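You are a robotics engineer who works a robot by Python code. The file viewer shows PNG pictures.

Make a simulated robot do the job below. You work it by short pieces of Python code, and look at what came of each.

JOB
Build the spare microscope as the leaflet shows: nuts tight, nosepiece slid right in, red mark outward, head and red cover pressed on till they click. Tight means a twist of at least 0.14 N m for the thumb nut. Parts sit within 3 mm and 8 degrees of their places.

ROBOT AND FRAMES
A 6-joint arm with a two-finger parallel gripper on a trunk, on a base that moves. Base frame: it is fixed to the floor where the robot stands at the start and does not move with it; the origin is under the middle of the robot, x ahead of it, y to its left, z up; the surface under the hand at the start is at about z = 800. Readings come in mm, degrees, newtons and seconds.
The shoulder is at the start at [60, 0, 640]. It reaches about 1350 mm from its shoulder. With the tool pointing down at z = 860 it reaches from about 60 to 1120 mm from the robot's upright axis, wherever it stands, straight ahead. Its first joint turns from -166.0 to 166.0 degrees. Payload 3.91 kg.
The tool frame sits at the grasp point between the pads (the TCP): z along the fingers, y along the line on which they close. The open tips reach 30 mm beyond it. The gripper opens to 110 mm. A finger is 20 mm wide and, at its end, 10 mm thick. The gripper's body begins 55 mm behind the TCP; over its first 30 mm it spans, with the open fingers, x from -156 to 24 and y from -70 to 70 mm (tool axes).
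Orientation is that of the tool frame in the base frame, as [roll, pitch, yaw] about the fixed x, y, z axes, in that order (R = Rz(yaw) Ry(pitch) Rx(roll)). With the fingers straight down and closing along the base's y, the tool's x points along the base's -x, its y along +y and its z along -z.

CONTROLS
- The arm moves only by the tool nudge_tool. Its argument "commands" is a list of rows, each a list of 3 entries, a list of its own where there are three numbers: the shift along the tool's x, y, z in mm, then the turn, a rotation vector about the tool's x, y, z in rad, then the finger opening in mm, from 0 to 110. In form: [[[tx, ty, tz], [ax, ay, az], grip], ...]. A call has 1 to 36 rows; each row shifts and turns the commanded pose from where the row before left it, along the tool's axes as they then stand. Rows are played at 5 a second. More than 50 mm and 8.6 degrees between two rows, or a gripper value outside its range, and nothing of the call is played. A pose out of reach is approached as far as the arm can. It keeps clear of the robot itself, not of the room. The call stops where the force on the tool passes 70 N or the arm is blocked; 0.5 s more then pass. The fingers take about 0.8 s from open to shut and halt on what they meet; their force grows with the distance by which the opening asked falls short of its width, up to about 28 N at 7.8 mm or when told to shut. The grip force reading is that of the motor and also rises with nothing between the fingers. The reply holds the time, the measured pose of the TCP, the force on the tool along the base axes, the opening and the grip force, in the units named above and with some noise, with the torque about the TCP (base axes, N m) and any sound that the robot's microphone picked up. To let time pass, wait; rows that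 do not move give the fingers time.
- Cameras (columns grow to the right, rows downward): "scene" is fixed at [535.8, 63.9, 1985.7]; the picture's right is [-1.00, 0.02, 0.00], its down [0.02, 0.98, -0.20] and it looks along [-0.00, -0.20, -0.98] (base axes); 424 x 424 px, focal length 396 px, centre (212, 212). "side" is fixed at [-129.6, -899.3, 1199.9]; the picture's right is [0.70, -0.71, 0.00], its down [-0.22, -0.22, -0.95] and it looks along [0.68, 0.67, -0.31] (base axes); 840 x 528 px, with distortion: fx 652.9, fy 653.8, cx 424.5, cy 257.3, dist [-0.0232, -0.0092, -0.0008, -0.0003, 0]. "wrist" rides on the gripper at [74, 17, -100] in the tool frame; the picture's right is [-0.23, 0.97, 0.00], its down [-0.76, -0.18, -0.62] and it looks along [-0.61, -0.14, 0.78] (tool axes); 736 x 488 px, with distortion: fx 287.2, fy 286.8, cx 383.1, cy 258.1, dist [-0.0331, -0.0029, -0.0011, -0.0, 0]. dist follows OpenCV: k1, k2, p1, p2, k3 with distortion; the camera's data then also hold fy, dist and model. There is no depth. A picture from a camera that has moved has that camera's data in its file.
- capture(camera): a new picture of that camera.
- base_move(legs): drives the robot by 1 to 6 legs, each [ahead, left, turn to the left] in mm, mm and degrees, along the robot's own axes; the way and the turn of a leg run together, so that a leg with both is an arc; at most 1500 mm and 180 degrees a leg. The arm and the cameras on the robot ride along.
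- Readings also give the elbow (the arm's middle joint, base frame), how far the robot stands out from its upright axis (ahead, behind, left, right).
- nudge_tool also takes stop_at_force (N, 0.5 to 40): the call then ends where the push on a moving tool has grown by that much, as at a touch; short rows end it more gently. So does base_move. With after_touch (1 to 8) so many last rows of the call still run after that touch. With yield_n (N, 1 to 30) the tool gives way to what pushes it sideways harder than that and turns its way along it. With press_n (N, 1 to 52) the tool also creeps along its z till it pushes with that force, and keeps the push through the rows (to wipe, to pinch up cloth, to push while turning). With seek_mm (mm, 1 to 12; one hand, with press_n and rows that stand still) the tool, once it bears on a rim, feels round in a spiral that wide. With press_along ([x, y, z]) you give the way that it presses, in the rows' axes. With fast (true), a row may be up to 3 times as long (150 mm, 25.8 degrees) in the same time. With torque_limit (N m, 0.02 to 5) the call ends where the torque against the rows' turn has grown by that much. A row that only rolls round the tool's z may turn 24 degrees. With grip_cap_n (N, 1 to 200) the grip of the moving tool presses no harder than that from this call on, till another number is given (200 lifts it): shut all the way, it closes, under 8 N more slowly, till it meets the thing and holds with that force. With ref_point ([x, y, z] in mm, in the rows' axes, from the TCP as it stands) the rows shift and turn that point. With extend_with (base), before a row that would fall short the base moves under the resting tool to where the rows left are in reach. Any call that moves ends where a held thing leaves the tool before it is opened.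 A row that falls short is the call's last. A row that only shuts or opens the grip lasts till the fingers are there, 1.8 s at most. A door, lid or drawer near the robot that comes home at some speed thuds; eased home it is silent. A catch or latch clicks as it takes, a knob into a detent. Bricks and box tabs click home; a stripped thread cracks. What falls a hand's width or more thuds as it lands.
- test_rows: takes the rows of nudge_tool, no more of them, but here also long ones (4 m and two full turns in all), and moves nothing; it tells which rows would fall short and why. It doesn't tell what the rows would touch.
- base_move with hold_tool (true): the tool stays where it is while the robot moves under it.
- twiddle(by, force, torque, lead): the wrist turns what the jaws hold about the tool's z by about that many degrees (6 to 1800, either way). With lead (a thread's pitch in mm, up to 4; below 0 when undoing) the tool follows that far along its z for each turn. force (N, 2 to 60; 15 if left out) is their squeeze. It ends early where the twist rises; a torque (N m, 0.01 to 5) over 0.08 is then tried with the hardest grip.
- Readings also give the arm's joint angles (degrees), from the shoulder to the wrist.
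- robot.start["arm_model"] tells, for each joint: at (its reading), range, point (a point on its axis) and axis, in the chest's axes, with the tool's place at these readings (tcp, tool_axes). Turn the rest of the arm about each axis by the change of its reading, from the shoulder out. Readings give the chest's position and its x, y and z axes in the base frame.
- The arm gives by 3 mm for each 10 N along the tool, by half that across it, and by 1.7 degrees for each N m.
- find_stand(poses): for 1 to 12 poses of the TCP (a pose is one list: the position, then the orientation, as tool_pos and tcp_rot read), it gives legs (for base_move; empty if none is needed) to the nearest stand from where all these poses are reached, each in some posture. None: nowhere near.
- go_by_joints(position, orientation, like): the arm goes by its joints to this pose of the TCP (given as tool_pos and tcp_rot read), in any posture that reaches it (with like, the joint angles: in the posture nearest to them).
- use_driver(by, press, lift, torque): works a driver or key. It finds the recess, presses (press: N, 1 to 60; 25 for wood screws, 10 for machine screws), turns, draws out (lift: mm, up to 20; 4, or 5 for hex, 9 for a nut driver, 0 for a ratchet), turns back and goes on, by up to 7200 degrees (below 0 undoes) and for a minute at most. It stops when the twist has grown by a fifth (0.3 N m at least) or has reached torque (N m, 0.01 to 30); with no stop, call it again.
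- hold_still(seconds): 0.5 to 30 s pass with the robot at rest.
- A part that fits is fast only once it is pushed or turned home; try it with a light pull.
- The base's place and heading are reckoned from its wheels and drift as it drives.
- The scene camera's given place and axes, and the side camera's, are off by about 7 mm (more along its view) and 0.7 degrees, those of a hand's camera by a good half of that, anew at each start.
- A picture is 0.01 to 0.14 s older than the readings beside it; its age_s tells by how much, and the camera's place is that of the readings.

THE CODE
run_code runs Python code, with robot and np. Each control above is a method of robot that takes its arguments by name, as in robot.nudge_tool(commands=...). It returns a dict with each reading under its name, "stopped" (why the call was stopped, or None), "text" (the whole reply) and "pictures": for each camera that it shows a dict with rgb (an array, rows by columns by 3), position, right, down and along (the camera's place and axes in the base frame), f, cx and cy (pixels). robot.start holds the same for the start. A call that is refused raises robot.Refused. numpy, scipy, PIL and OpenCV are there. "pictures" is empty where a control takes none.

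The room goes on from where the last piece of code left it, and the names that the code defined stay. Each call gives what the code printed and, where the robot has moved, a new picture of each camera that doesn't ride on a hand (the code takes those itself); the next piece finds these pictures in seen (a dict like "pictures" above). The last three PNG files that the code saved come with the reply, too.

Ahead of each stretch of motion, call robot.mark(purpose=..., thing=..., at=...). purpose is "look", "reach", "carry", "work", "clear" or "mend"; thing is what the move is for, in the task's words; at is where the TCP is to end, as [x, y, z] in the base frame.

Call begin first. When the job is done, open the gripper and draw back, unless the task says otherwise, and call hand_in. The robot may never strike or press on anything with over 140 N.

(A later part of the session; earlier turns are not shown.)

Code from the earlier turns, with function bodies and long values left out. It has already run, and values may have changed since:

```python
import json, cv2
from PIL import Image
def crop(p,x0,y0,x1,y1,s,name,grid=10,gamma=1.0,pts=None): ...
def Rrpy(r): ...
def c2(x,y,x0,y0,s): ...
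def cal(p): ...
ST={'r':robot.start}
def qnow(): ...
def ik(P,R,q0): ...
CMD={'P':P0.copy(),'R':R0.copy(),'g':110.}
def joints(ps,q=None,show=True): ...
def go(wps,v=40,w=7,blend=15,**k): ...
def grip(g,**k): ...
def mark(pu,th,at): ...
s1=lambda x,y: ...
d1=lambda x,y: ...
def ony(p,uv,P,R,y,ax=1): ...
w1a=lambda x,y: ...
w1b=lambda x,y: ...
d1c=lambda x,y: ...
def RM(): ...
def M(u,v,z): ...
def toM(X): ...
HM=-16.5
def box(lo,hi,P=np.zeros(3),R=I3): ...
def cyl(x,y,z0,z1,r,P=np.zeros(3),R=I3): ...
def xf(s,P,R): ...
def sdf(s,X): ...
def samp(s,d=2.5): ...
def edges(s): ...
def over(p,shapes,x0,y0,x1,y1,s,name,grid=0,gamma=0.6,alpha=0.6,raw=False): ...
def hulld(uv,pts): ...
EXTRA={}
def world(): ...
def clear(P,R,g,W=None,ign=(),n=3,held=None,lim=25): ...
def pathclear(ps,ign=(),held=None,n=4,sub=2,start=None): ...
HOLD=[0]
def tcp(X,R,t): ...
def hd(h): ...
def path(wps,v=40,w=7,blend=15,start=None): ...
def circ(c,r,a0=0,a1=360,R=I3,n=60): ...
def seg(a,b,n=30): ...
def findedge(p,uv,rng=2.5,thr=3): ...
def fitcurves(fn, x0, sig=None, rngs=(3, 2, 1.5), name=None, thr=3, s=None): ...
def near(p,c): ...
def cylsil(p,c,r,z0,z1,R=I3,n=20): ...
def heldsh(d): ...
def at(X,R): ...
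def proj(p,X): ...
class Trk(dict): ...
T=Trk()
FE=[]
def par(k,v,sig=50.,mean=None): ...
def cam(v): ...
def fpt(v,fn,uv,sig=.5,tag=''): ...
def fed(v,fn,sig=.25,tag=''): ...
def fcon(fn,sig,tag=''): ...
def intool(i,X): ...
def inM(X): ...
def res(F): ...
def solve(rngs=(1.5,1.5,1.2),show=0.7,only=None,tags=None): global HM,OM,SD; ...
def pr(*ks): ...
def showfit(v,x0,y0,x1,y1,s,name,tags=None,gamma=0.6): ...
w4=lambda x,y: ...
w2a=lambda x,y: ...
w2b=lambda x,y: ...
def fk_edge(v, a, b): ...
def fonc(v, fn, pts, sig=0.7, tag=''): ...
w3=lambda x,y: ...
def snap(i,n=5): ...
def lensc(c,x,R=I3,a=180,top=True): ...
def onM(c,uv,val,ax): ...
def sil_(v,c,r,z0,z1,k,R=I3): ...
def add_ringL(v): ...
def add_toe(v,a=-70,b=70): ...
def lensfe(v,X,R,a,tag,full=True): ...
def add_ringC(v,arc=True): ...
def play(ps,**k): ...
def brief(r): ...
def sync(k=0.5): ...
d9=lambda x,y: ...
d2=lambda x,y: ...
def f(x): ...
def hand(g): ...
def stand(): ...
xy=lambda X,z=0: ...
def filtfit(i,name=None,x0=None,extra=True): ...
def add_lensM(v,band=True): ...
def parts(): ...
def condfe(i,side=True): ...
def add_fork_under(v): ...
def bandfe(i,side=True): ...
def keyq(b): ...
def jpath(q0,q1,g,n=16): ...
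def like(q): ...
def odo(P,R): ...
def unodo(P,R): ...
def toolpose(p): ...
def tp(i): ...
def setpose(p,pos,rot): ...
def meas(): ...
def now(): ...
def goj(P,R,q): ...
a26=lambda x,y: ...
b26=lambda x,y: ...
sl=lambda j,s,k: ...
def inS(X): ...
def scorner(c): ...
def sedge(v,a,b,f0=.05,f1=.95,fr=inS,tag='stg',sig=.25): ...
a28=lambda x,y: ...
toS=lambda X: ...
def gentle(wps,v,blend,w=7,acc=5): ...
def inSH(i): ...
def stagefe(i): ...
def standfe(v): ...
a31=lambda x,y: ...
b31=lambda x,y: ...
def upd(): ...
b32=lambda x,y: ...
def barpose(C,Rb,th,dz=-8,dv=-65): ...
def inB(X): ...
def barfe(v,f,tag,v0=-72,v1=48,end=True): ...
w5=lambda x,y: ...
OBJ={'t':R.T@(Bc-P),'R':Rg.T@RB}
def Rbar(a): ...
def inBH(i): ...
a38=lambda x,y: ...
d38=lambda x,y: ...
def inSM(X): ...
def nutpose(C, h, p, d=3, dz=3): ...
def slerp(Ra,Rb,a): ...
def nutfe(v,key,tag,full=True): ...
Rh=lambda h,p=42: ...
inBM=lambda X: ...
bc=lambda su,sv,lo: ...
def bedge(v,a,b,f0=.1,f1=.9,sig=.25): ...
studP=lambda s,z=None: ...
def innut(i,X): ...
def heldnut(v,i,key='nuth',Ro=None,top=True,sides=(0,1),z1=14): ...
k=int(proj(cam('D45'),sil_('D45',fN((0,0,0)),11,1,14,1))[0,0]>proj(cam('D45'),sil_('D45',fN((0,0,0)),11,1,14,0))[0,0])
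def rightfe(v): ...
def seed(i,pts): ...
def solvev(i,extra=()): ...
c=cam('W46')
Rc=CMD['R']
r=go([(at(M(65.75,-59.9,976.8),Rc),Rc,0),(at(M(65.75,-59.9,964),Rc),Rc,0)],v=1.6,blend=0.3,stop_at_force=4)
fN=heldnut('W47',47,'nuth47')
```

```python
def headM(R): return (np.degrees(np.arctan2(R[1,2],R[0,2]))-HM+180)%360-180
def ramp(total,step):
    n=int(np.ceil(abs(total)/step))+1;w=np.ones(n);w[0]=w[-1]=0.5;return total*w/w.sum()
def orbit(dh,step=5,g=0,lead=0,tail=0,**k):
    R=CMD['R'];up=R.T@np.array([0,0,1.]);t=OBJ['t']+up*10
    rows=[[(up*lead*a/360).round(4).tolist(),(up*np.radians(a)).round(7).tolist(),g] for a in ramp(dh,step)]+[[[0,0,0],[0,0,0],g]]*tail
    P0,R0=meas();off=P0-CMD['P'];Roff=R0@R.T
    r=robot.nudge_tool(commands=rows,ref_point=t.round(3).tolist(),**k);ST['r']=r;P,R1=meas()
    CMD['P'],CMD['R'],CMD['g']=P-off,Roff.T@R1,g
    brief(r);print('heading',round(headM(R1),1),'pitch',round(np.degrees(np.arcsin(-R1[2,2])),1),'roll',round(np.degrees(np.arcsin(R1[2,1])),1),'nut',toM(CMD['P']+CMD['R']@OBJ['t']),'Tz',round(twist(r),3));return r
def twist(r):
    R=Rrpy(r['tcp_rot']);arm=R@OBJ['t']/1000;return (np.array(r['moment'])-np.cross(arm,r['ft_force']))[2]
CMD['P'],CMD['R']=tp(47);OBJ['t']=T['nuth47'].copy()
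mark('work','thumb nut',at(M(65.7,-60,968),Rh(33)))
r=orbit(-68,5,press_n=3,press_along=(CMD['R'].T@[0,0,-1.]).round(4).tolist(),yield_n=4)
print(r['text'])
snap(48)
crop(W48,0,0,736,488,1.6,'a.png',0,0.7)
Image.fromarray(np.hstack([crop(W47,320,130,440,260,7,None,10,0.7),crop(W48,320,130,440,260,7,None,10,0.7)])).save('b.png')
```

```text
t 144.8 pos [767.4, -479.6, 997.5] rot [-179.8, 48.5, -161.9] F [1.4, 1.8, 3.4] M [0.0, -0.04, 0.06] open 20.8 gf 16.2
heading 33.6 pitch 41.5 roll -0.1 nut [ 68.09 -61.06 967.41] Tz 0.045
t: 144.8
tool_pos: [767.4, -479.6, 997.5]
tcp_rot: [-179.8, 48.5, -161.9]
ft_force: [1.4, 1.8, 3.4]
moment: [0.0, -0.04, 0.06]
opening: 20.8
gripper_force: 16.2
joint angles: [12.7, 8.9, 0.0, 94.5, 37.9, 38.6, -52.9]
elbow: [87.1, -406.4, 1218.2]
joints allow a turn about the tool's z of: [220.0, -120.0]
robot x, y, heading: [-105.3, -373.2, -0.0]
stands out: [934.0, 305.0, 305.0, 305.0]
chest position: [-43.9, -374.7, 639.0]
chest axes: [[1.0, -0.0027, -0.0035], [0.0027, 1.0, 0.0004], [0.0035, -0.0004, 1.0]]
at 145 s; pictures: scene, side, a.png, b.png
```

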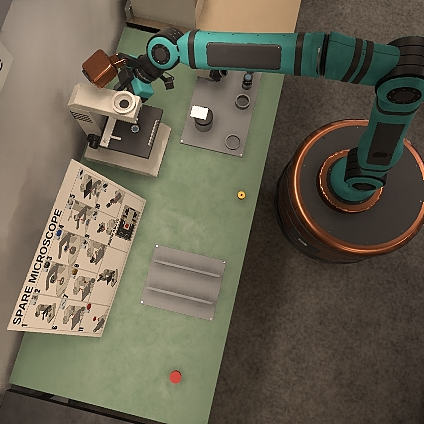

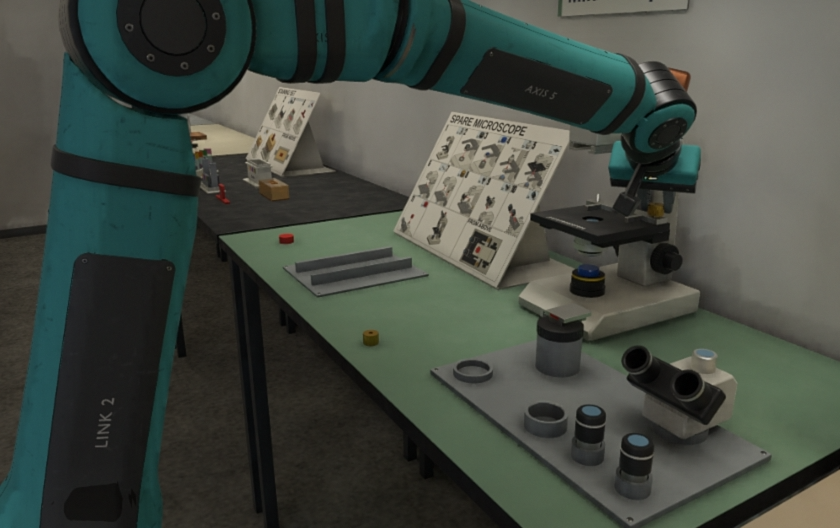

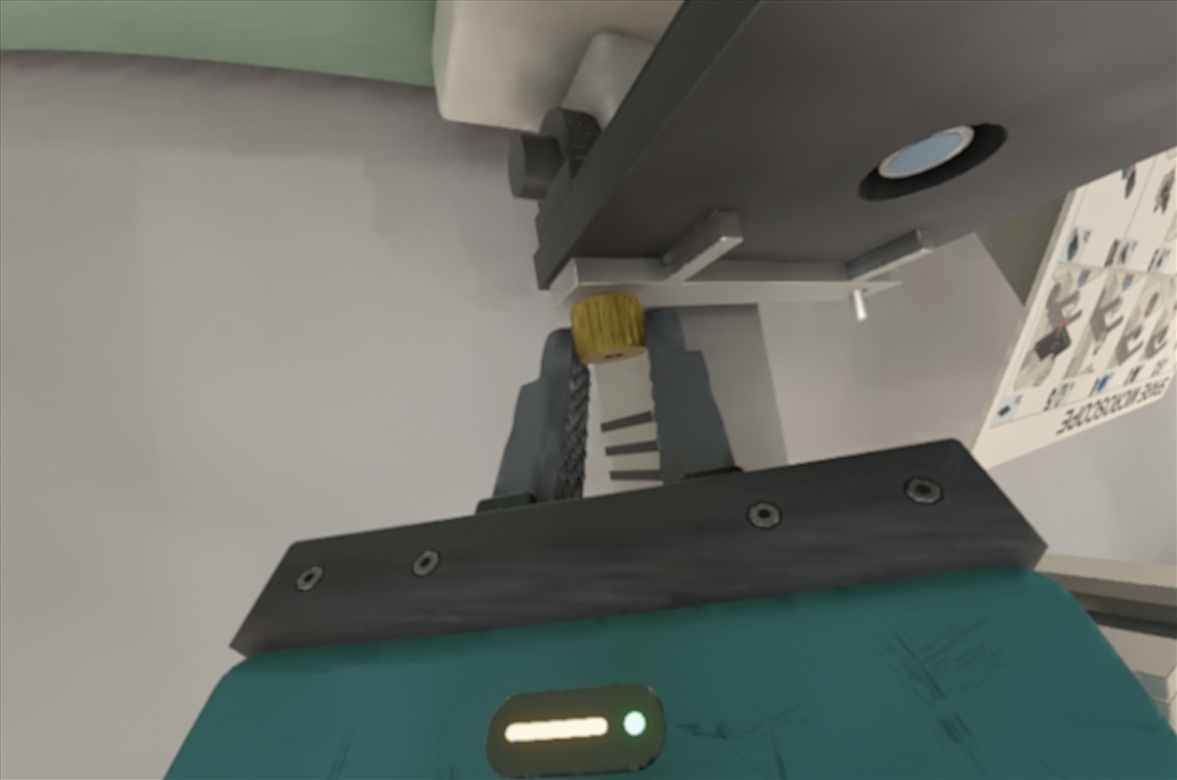

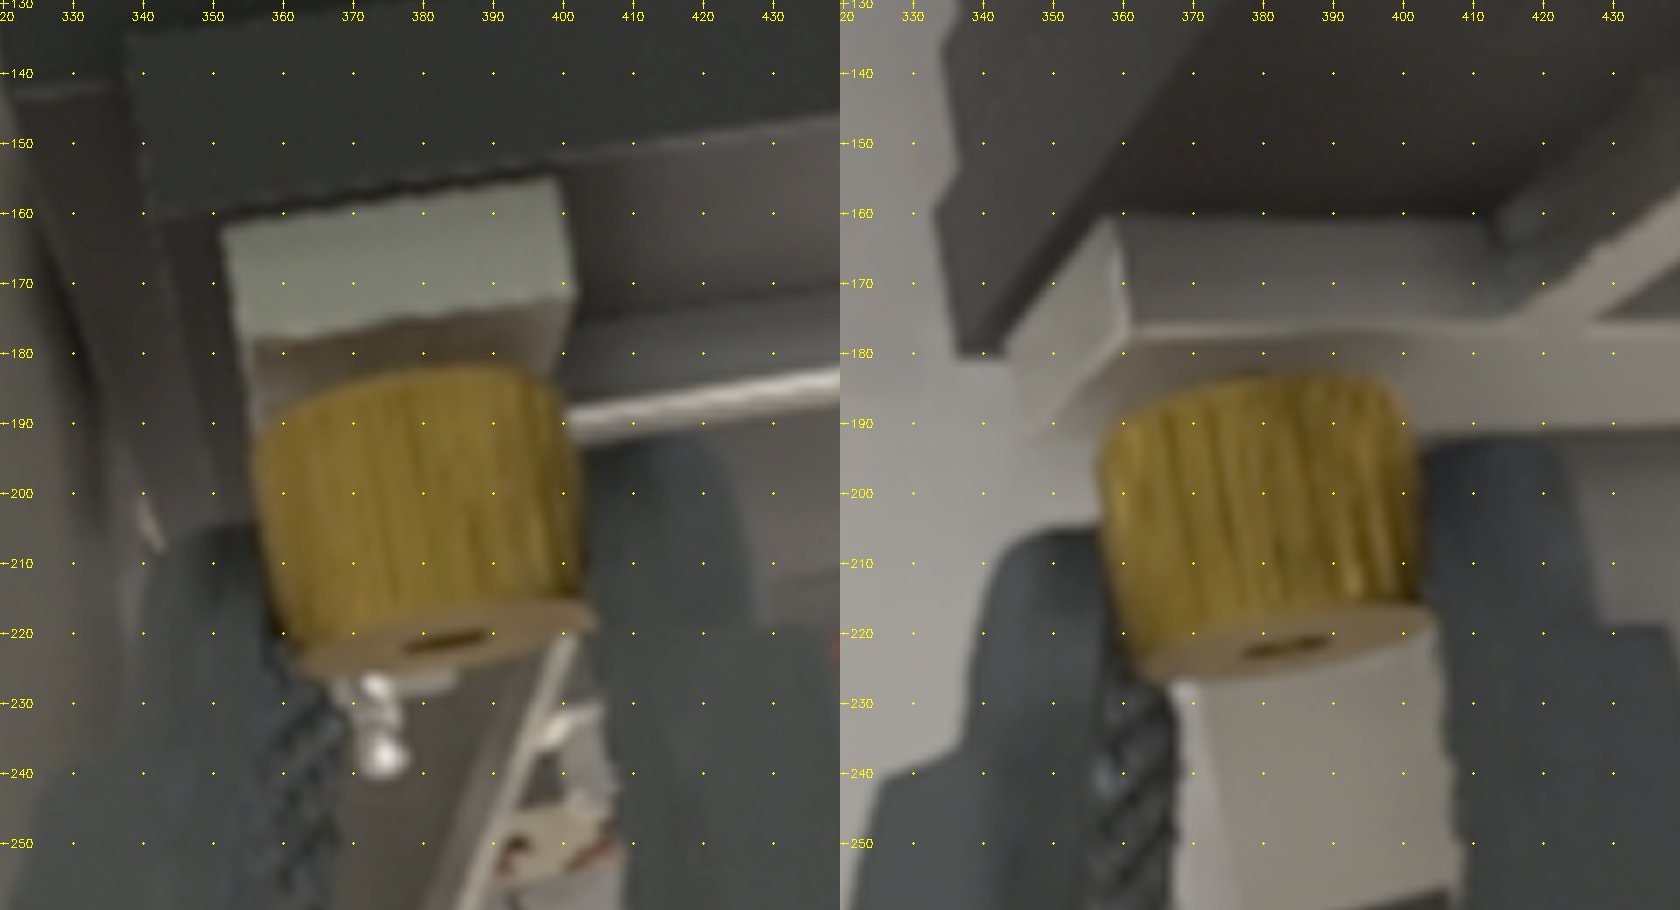

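```python
tp(48);seed(48,[(lambda:bc(-1,-1,1),(358.6,160.8)),(lambda:inSM(scorner((1,-1,0))),(336.3,180.8)),(lambda:studP(1),c2(861,319,0,0,1.6))])
def rightfe2(v):
    sedge(v,(0,-1,0),(1,-1,0),.25,.95,inSM,'stM');bedge(v,(1,-1,1),(-1,-1,1));bedge(v,(-1,-1,0),(-1,1,0),.28,.7)
    fed(v,lambda:inSM(circ((0,0,0),T['sdim'][4],150,290)),tag='stM');fed(v,lambda:inM(seg((T['col'][0],T['col'][1],972),(T['col'][0],T['col'][1],1030))),tag='col')
    for k in(0,1): fed(v,lambda k=k:sil_(v,studP(1),2.5,-9,-2,k),tag='stud')
rightfe2('W48');solvev(48)
par('nuth48',T['nuth'],[.7,.3,.7]);fN=heldnut('W48',48,'nuth48');solvev(48,['nuth48'])
print(toM(fN((0,0,0))))
def shift(a,b,x0,y0,x1,y1):
    A=cv2.cvtColor(a['rgb'][y0:y1,x0:x1].astype(np.float32),cv2.COLOR_RGB2GRAY);B=cv2.cvtColor(b['rgb'][y0:y1,x0:x1].astype(np.float32),cv2.COLOR_RGB2GRAY)
    cc,w=cv2.findTransformECC(A,B,np.eye(2,3,dtype=np.float32),cv2.MOTION_TRANSLATION,(3,100,1e-6),None,3);return w[:,2].round(2),round(cc,3)
print('stand shift',shift(D40,D48,565,260,615,300),shift(D40,D48,600,305,700,345))
Wd=world()
for h in (38,45,52):
  for p in (10,14):
    for d in (0,20,42):
        o=[]
        for s in(-2.5,2.5):
            P,R=nutpose(M(65.7,-60,965),h,p,d,2.7);o+=clear(P+R[:,1]*s,R,27,Wd,['studR','Mh_bar','Mh_p2'],4)
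        print(h,p,d,sorted(o)[:4],ik(P,R,qnow())[0].round(0))
showfit('W48',300,0,700,300,4,'a.png')
```

```text
[('W48', 'stud', 0.8), ('W48', 'stud', 1.0)]
e48 [-1.3  -0.3   0.33  0.05  0.02  0.11] +- [0.24 0.1  0.14 0.11 0.1  0.09]
[('W48', 'stud', 1.1)]
e48 [-1.51 -0.32  0.42  0.06  0.03  0.12] +- [0.24 0.1  0.14 0.11 0.1  0.09]
nuth48 [14.39 -0.24 28.54] +- [0.19 0.07 0.34]
[ 65.44 -60.67 968.78]
stand shift (array([0.08, 0.02], dtype=float32), 0.998) (array([-13.91,   3.99], dtype=float32), 0.889)
38 10 0 [(11.2, 'tip+', 'stageM'), (11.2, 'tip+', 'stageM'), (11.2, 'tip-', 'stageM'), (11.2, 'tip-', 'stageM')] [  17.    8.  109.  107.   41. -119.]
38 10 20 [(11.2, 'tip+', 'stageM'), (11.2, 'tip+', 'stageM'), (12.2, 'rail', 'stageM'), (12.2, 'rail', 'stageM')] [  16.    9.  107.  107.   39. -119.]
38 10 42 [(-5.7, 'tip+', 'column'), (-3.7, 'tip+', 'column'), (6.6, 'copper', 'ringH'), (11.1, 'copper', 'ringH')] [  15.   11.  105.  107.   38. -119.]
38 14 0 [(11.2, 'tip+', 'stageM'), (11.2, 'tip+', 'stageM'), (11.2, 'tip-', 'stageM'), (11.2, 'tip-', 'stageM')] [  17.    7.  107.   99.   38. -112.]
38 14 20 [(11.2, 'tip+', 'stageM'), (11.2, 'tip+', 'stageM'), (11.8, 'tip+', 'column'), (12.8, 'tip-', 'stageM')] [  16.    9.  106.   99.   37. -112.]
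38 14 42 [(-6.6, 'tip+', 'column'), (-4.8, 'tip+', 'column'), (7.0, 'copper', 'ringH'), (10.4, 'copper', 'ringH')] [  15.   10.  103.   99.   36. -112.]
45 10 0 [(11.2, 'tip+', 'stageM'), (11.2, 'tip+', 'stageM'), (11.2, 'tip-', 'stageM'), (11.2, 'tip-', 'stageM')] [  19.    9.  107.  100.   48. -116.]
45 10 20 [(11.2, 'tip+', 'stageM'), (11.2, 'tip+', 'stageM'), (12.2, 'rail', 'stageM'), (12.2, 'rail', 'stageM')] [  18.   11.  105.  101.   47. -116.]
45 10 42 [(-2.1, 'tip+', 'column'), (1.5, 'tip+', 'column'), (6.6, 'tip-', 'column'), (10.2, 'tip-', 'column')] [  16.   12.  103.  101.   46. -116.]
45 14 0 [(11.2, 'tip+', 'stageM'), (11.2, 'tip+', 'stageM'), (11.2, 'tip-', 'stageM'), (11.2, 'tip-', 'stageM')] [  19.    9.  105.   94.   46. -110.]
45 14 20 [(11.2, 'tip+', 'stageM'), (11.2, 'tip+', 'stageM'), (12.7, 'tip-', 'stageM'), (13.7, 'tip+', 'column')] [  17.   10.  104.   94.   45. -110.]
45 14 42 [(-3.0, 'tip+', 'column'), (0.5, 'tip+', 'column'), (5.7, 'tip-', 'column'), (9.2, 'tip-', 'column')] [  16.   12.  102.   94.   44. -110.]
52 10 0 [(11.2, 'tip+', 'stageM'), (11.2, 'tip+', 'stageM'), (11.2, 'tip-', 'stageM'), (11.2, 'tip-', 'stageM')] [  20.   11.  104.   95.   56. -114.]
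52 10 20 [(11.2, 'tip+', 'stageM'), (11.2, 'tip+', 'stageM'), (12.3, 'rail', 'stageM'), (12.3, 'tip-', 'stageM')] [  19.   12.  103.   96.   54. -114.]
52 10 42 [(1.9, 'tip-', 'column'), (3.0, 'tip+', 'column'), (5.0, 'tip-', 'column'), (6.9, 'tip+', 'column')] [  17.   14.  101.   96.   53. -113.]
52 14 0 [(11.2, 'tip+', 'stageM'), (11.2, 'tip+', 'stageM'), (11.2, 'tip-', 'stageM'), (11.2, 'tip-', 'stageM')] [  20.   11.  103.   90.   54. -109.]
52 14 20 [(11.2, 'tip+', 'stageM'), (11.2, 'tip+', 'stageM'), (12.4, 'tip-', 'stageM'), (13.9, 'tip-', 'stageM')] [  19.   12.  101.   90.   53. -109.]
52 14 42 [(0.9, 'tip-', 'column'), (2.1, 'tip+', 'column'), (3.9, 'tip-', 'column'), (6.1, 'tip+', 'column')] [  17.   13.  100.   90.   51. -108.]
at 145 s; pictures: a.png
```

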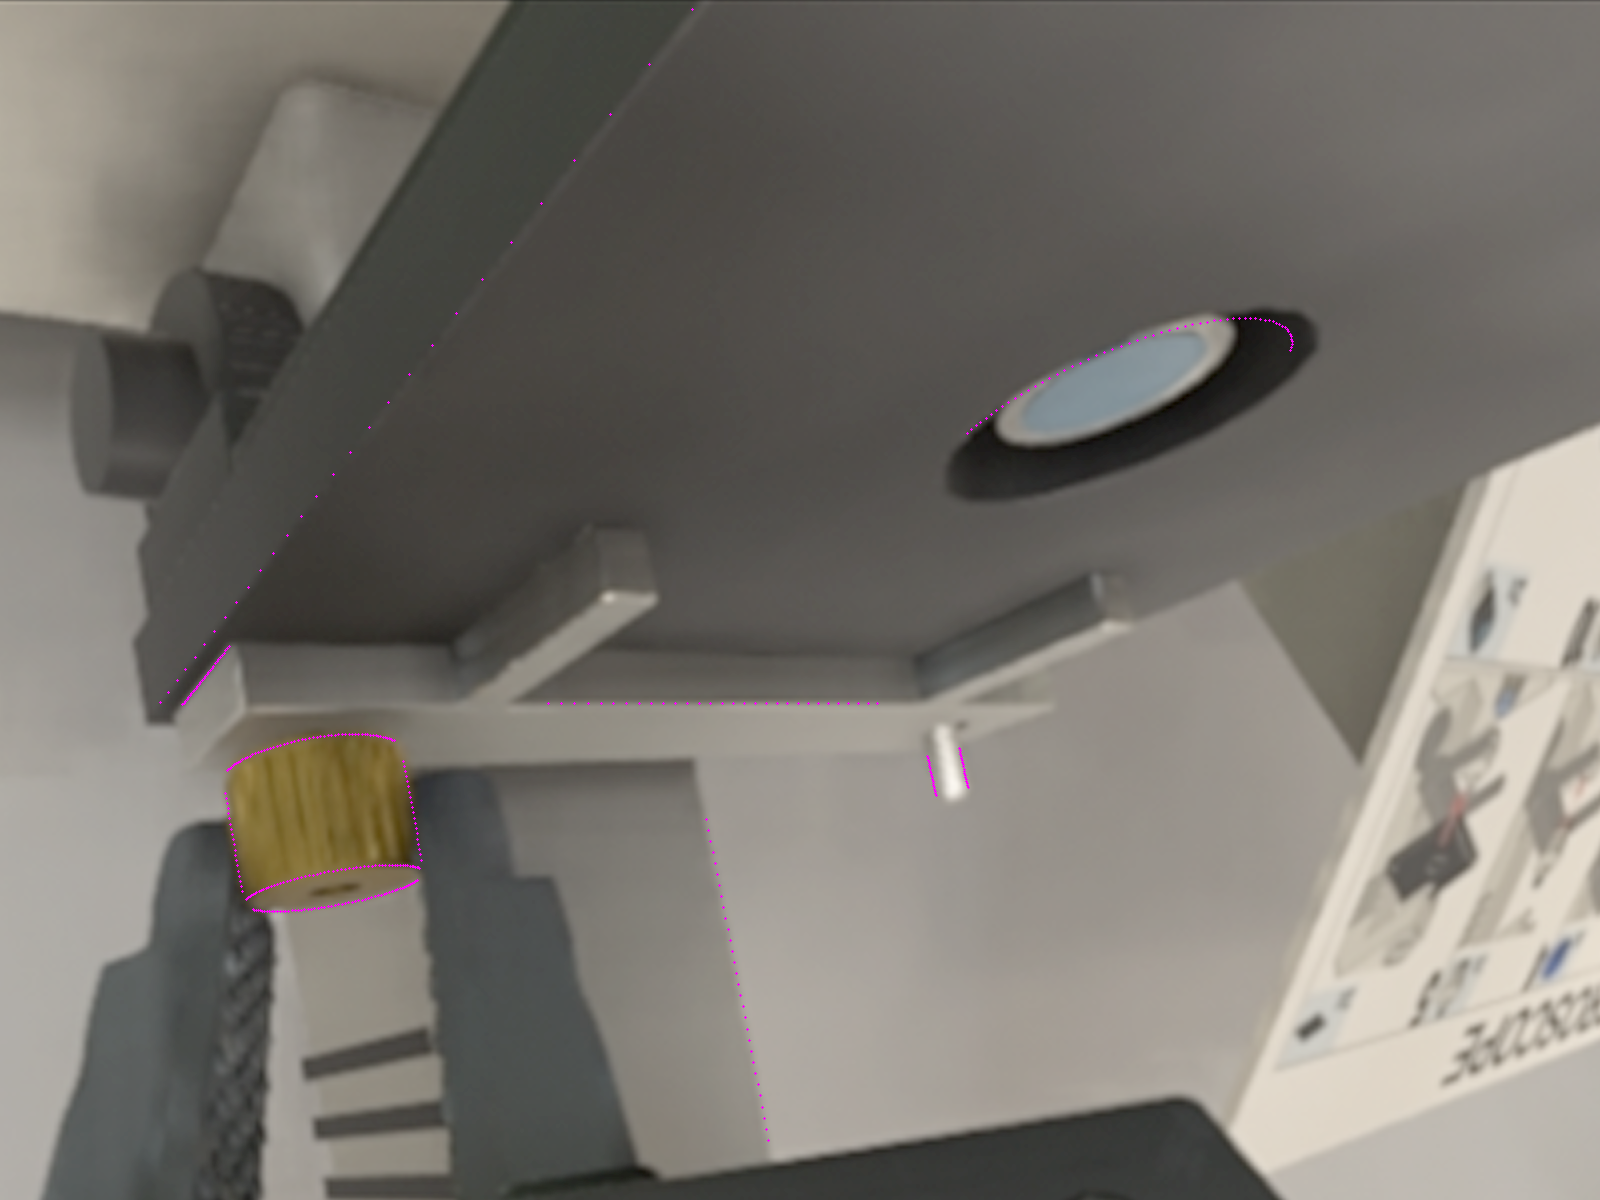

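```python
FE[:]=[F for F in FE if not(F['v']=='W48' and F['tag']=='stM' and len(F['fn']())==60)]
CMD['P'],CMD['R']=tp(48);CMD['P']=CMD['P']-[0.2,0.3,0.7];HOLD[0]=0
SR=M(65.7,-60.1,965)
Pa,Ra=nutpose(SR,50,16,0,3.2)
ps=[(CMD['P'],CMD['R'],27)]+[(*nutpose(SR,33.6+16.4*a,41.5-25.5*a,4.3*(1-a),5.5-2.3*a),27) for a in (0.1,0.3,0.5,0.7,0.9,1)]
print(pathclear(ps,ign=['studR'],n=6));joints(ps)
r=play(ps)
snap(49)
crop(W49,0,0,736,488,1.6,'a.png',0,0.7)
over(cam('W49'),[cyl(SR[0],SR[1],968.2,983.7,11.1),EXTRA['Mh_bar']],320,150,450,270,10,'b.png',10,0.7,0.4,True)
```

```text
[(3.6, 'tip+', 'Mh_bar', 6), (3.6, 'tip+', 'Mh_p2', 6), (3.6, 'tip-', 'Mh_bar', 6), (11.7, 'tip+', 'stageM', 6), (11.7, 'tip-', 'stageM', 6), (12.5, 'rail', 'railR', 0)]
n 7 end [  20.   10.  103.   88.   51. -107.] min [  13.    8.   95.   38.   38. -107.] max [ 20.  10. 103.  88.  51. -53.] step [ 1.  1.  2. 12.  5. 13.]
t 147.4 pos [759.3, -487.8, 984.3] rot [-179.5, 73.8, -145.3] F [-0.6, -0.6, -0.3] M [-0.01, 0.03, -0.01] open 26.9 gf 0.2
    err [ 3.46  2.41 -1.38] [-0.23  0.09  0.03]
at 147 s; pictures: scene, side, a.png, b.png
```

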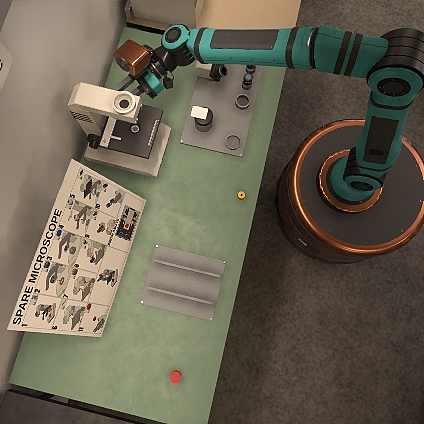

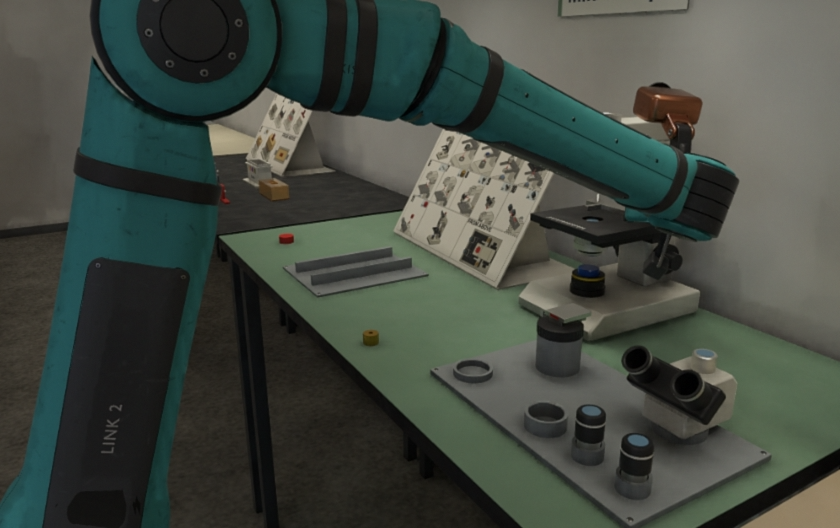

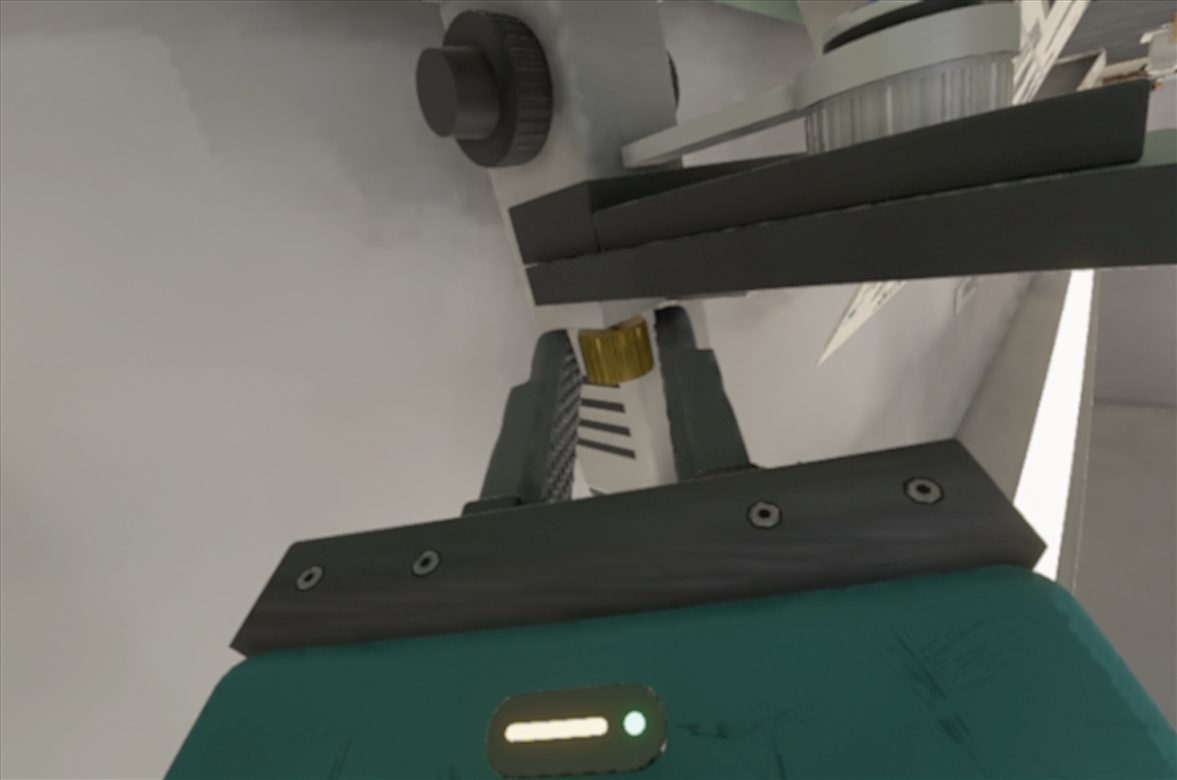

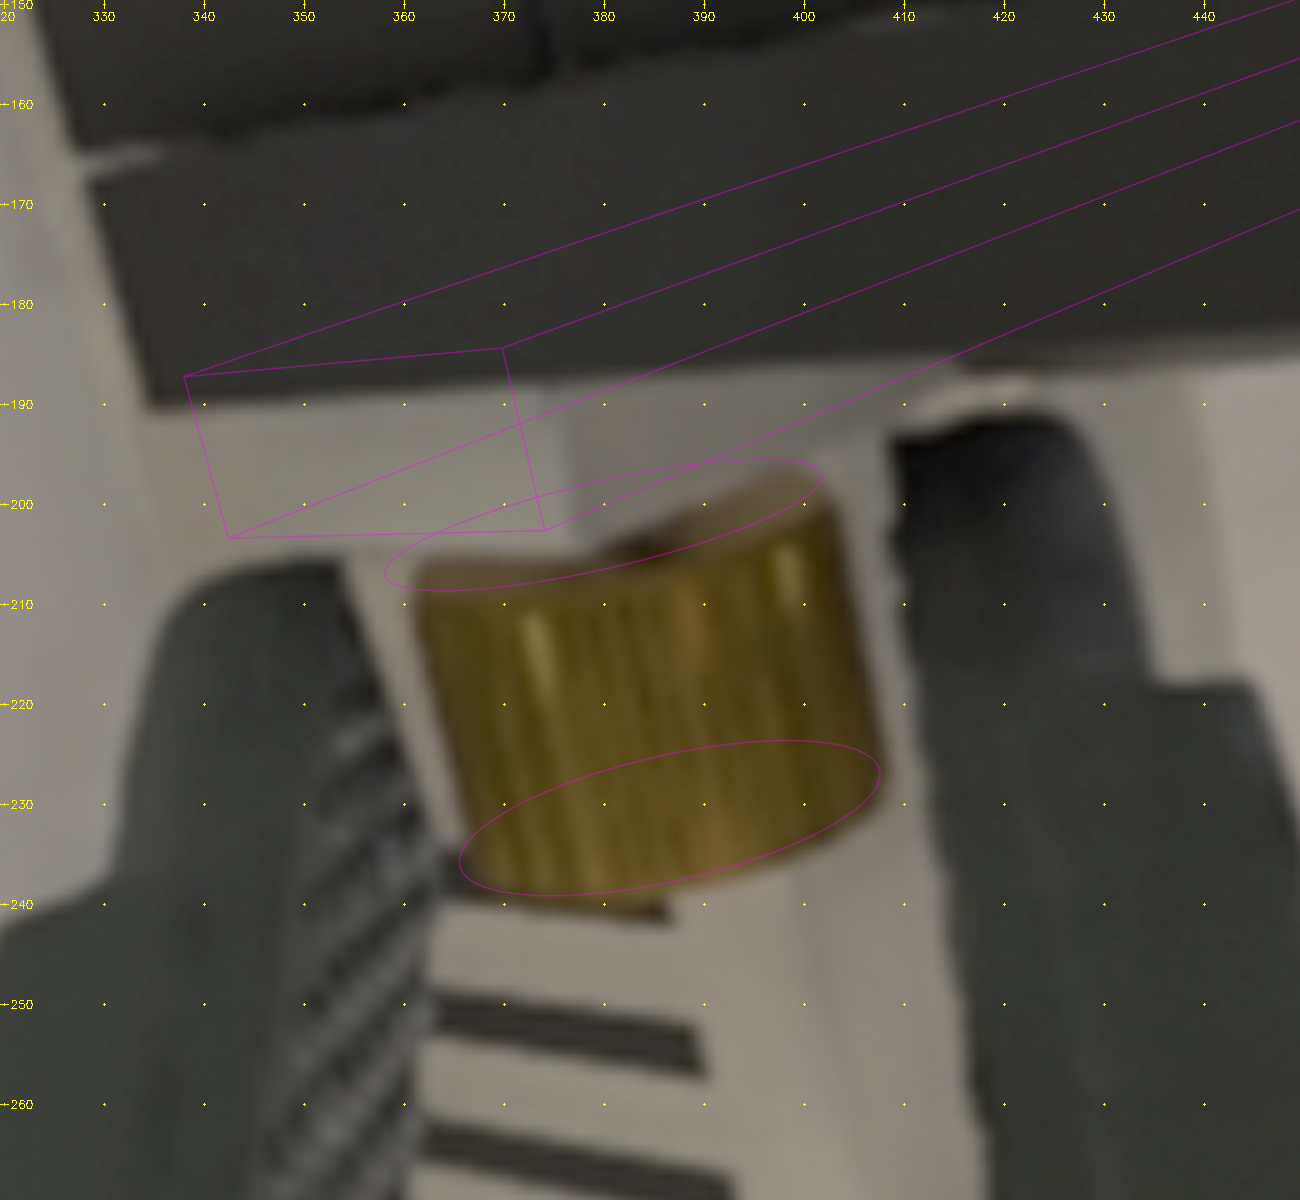

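```python
def lowfe(i,s=-1,z0=968.2):
    v=f'W{i}';key=f'nz{i}';par(key,[65.7,s*60,z0],[.3,.3,2]);C=lambda dz=0:inM(T[key]+[0,0,dz]);n=lambda:T['ndim']
    a=near(cam(v),C())
    sedge(v,(0,s,0),(1,s,0),.1,.45,inSM,'stM');sedge(v,(0,s,0),(1,s,0),.75,.98,inSM,'stM');sedge(v,(1,s,0),(1,s,1),.15,.85,inSM,'stM')
    fed(v,lambda:circ(C(n()[1]),n()[0],a-70,a+70),tag='nz')
    for k in(0,1): fed(v,lambda k=k:sil_(v,C(),n()[0],2,13,k),tag='nz')
    return C
seed(49,[(lambda:inSM(scorner((1,-1,0))),(334.2,190.6)),(lambda:bc(-1,-1,0),(378,204.6))])
C=lowfe(49);fed('W49',lambda:inM(seg((T['fork'][0],-T['fork'][2],937),(T['fork'][0],-T['fork'][2],943))),tag='fork')
solvev(49,['nz49'])
P,R=tp(49);X=P+R@[10,0,30]-SR;print('d',X@hd(HM+50),'lat',X@R[:,1],'dz',X[2])
showfit('W49',300,0,736,300,4,'a.png')
```

```text
[]
e49 [ 0.   -1.51 -1.37 -0.02  0.03 -0.01] +- [0.05 0.09 0.05 0.12 0.07 0.12]
nz49 [ 66.29 -60.52 967.89] +- [0.2  0.2  0.15]
d 3.024148578559325 lat -1.0106157603551598 dz 0.6350020137654155
at 147 s; pictures: a.png
```

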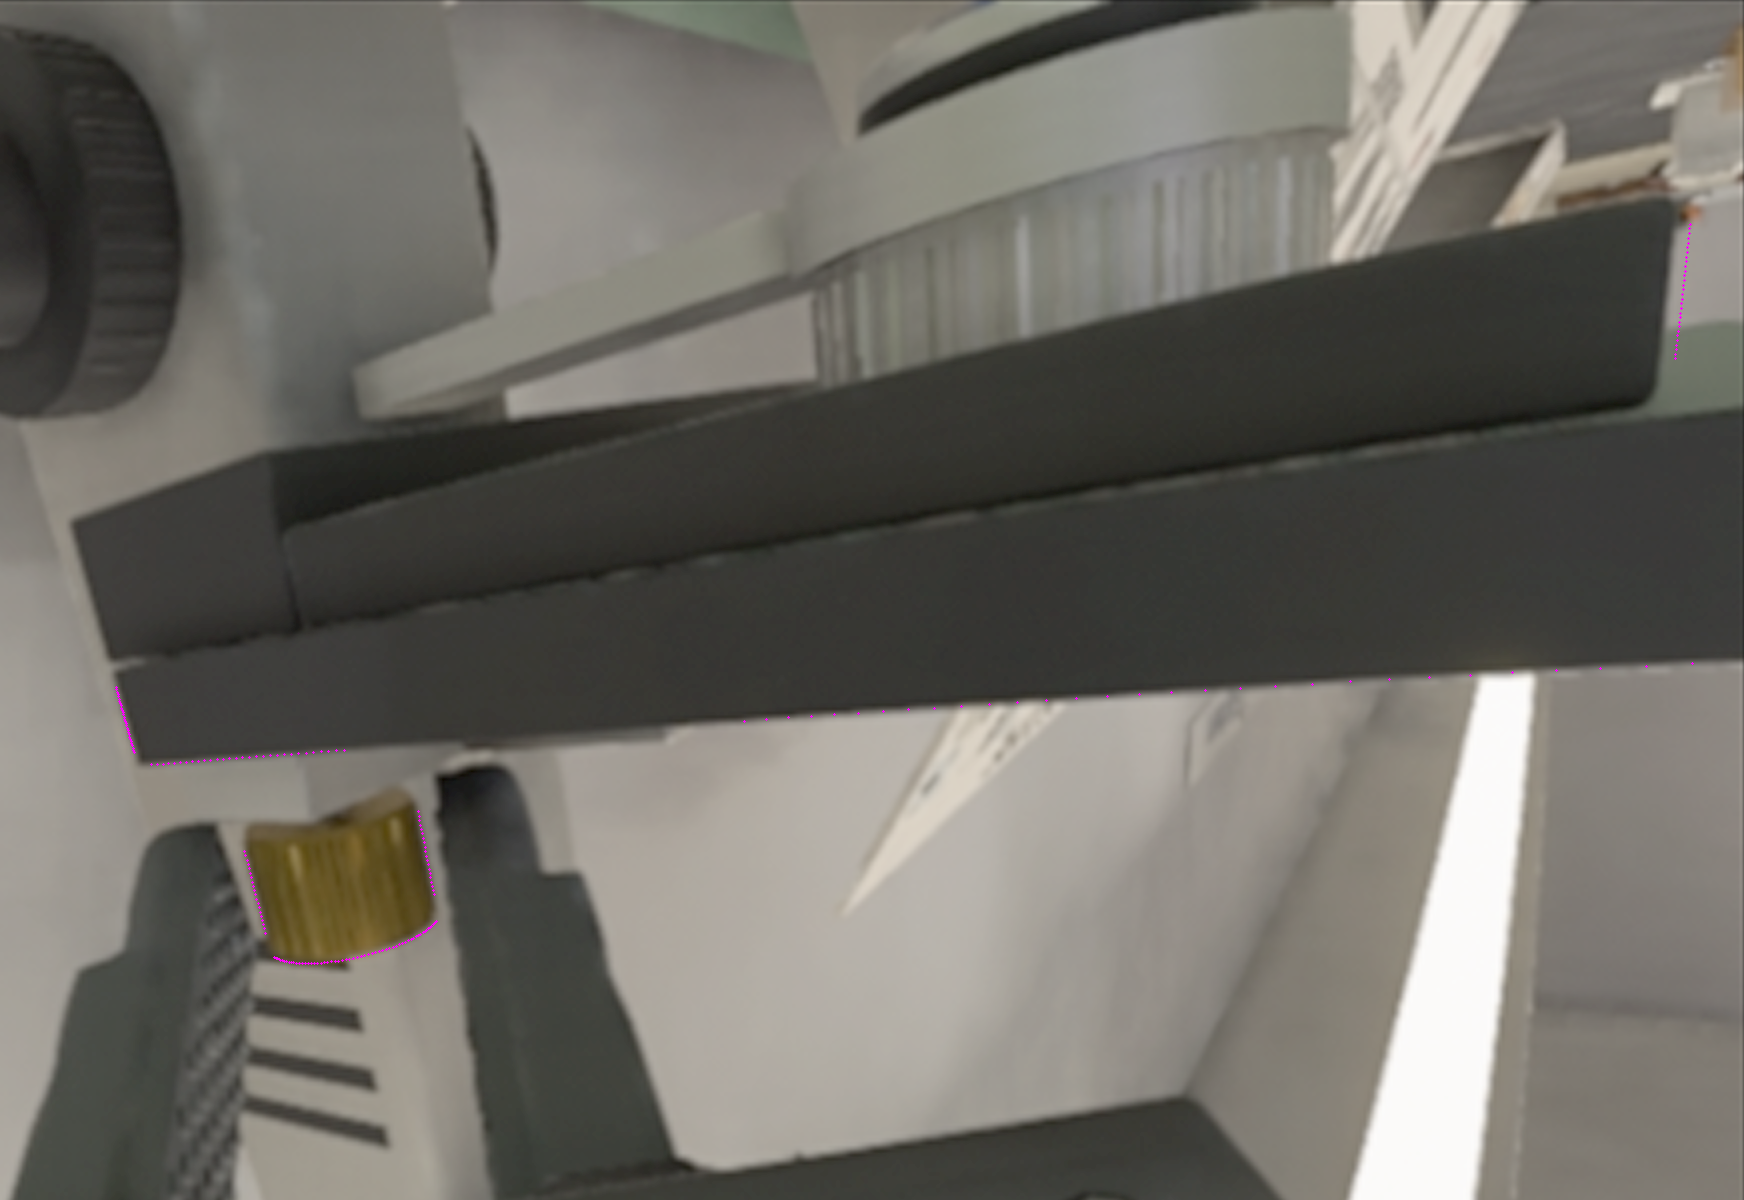

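```python
CMD['P'],CMD['R']=tp(49);Rs=CMD['R'].copy();SRn=M(66.1,-60.4,965);hs=headM(Rs)
def sp(d,lat,dz=3.0,g=27): return (tcp(SRn+hd(HM+hs)*d+hd(HM+hs+90)*lat+[0,0,dz],Rs,(10,0,30)),Rs,g)
def stroke(d0,d1,lat,lat1=None,n=4): return [sp(d0+(d1-d0)*a,lat+((lat if lat1 is None else lat1)-lat)*a) for a in np.linspace(0,1,n+1)]
ps=stroke(2,31,-3.4)
print(pathclear(ps,ign=['studR'],n=6))
r=play(ps)
print('F lat',np.array(r['ft_force'])@Rs[:,1],'F fwd',np.array(r['ft_force'])@hd(HM+hs))
snap(50)
crop(W50,0,0,736,488,1.6,'a.png',0,0.7)
Image.fromarray(np.hstack([crop(W49,330,170,440,300,7,None,10,0.7),crop(W50,330,170,440,300,7,None,10,0.7)])).save('b.png')
```

```text
[(2.2, 'tip+', 'Mh_bar', 0), (2.2, 'tip+', 'Mh_p2', 0), (3.0, 'tip-', 'Mh_bar', 0), (6.2, 'tip+', 'column', 4), (10.3, 'tip+', 'stageM', 0), (10.4, 'tip-', 'stageM', 0)]
t 148.9 pos [782.5, -476.5, 986.9] rot [179.7, 73.8, -145.9] F [-4.6, 3.5, 0.1] M [0.0, 0.07, 0.0] open 28.0 gf 2.7
    err [-1.23 -0.53  1.35] [0.17 0.17 0.17]
F lat 5.473147882374165 F fwd -1.861997708863266
at 149 s; pictures: scene, side, a.png, b.png
```

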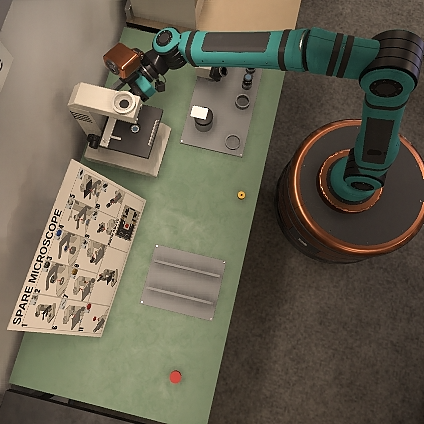

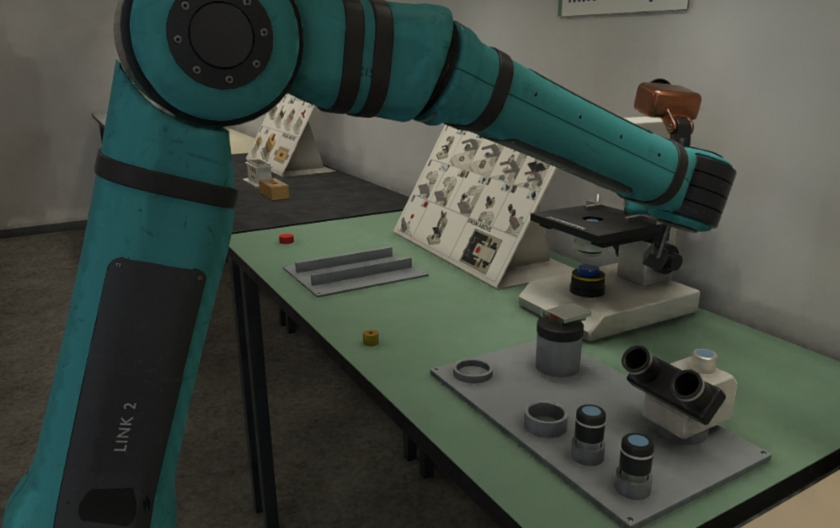

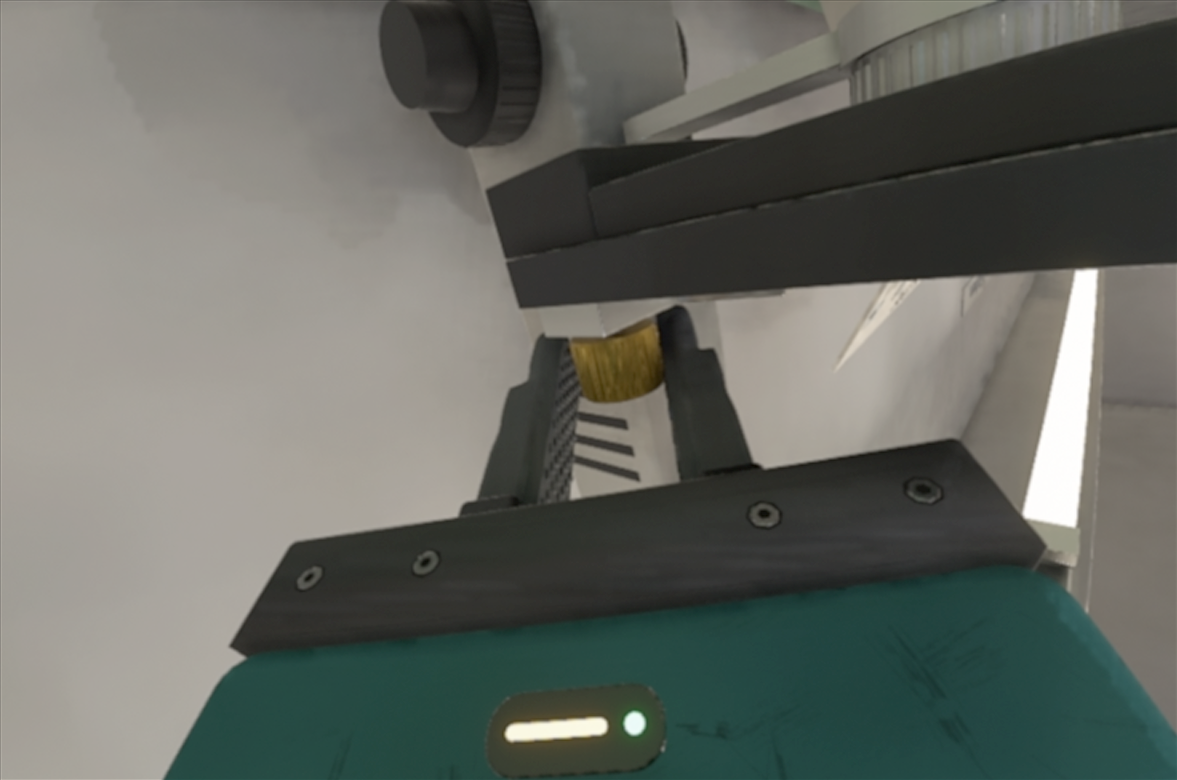

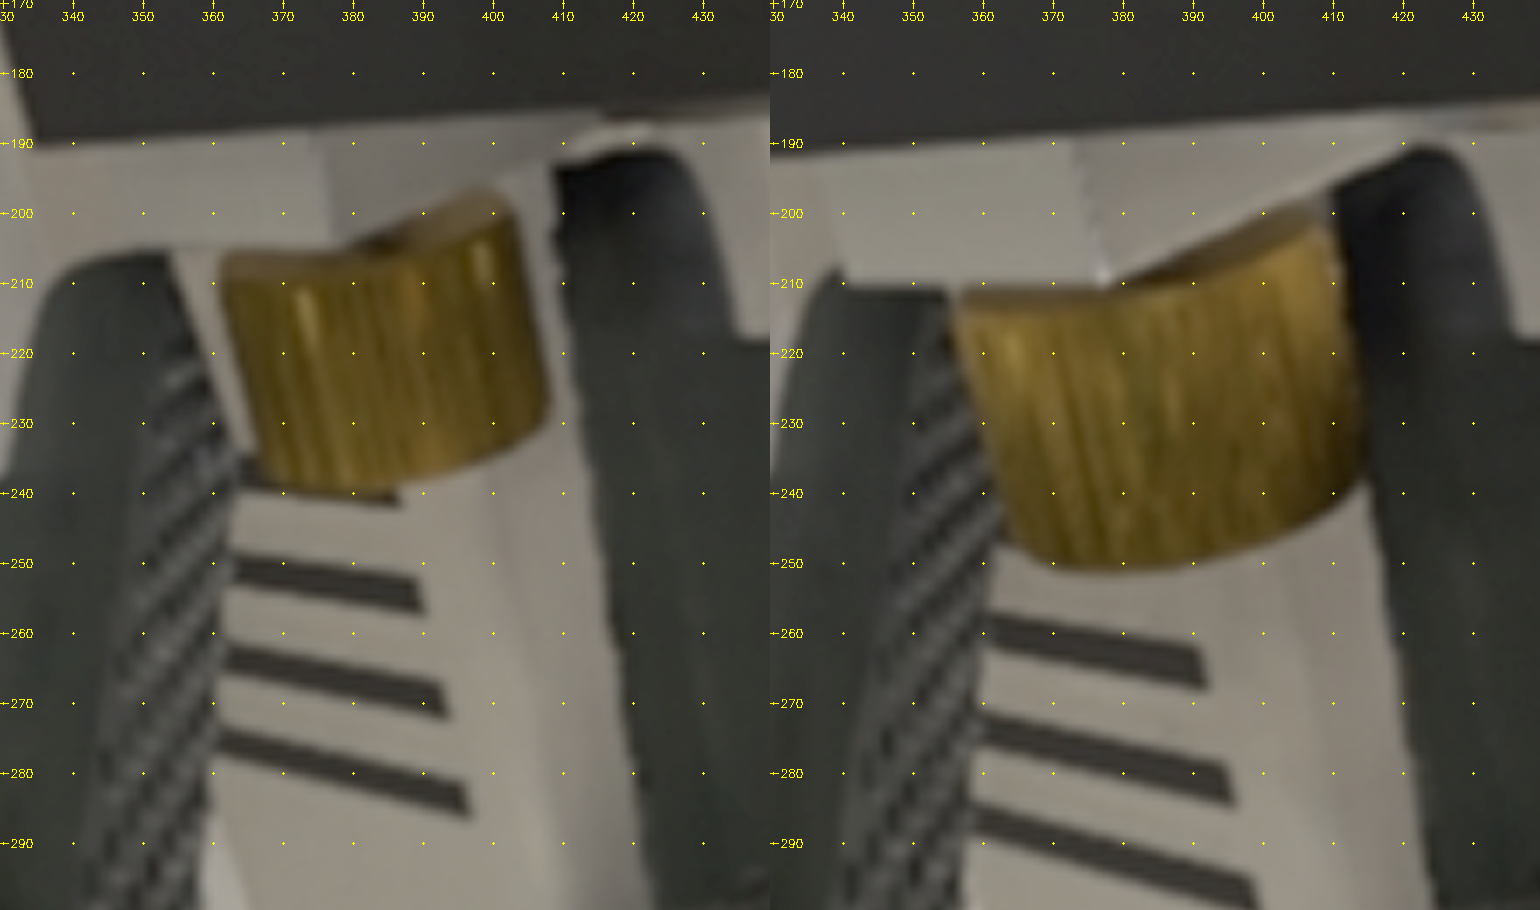

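```python
def nuth_low(i,z0,s=-1,xy0=(66.2,-60.45),e0=None,show=False):
    tp(i)
    if e0 is not None: T[f'e{i}'][:]=e0
    C=lowfe(i,s,z0);par(f'nz{i}',[*xy0,z0],[.1,.1,2]);v=f'W{i}'
    bedge(v,(1,s,0),(-1,s,0),.45,.9);bedge(v,(-1,s,0),(-1,-s,0),.02,.1)
    keep=list(FE);FE[:]=[F for F in FE if F['v']==v]
    try:
        solve((5,3,2),only=[f'e{i}'],tags='stM',show=0);solve((2,1.5,1.2),only=[f'e{i}',f'nz{i}'])
    finally: FE[:]=keep
    print(i,'e',T[f'e{i}'][:3],'nut',T[f'nz{i}']);return T[f'nz{i}'][2]
FE[:]=[F for F in FE if F['v']!='W49']
nuth_low(49,967.9);nuth_low(50,967.4,e0=T['e49'])
r=play(stroke(31,1,3.5))
print('F lat',np.array(r['ft_force'])@Rs[:,1],'F fwd',np.array(r['ft_force'])@hd(HM+hs))
snap(51,4);nuth_low(51,967,e0=T['e49'])
Image.fromarray(np.hstack([crop(W49,330,170,440,300,7,None,10,0.7),showfit('W51',330,170,440,300,7,None,gamma=0.7)])).save('b.png')
```

```text
[]
49 e [-0.5  -1.7  -1.45] nut [ 66.24 -60.49 968.01]
[]
50 e [-0.22 -0.93 -0.68] nut [ 66.21 -60.51 967.26]
t 150.3 pos [755.2, -487.4, 988.4] rot [-179.8, 73.8, -145.5] F [1.0, -0.1, 0.4] M [0.03, 0.01, 0.01] open 27.0 gf 0.6
    err [ 0.17 -0.29  2.85] [0.05 0.09 0.09]
F lat -0.6429389894960805 F fwd 0.7737748819702953
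[]
51 e [-0.47 -1.18 -1.02] nut [ 66.19 -60.43 967.61]
at 150 s; pictures: scene, side, b.png
```

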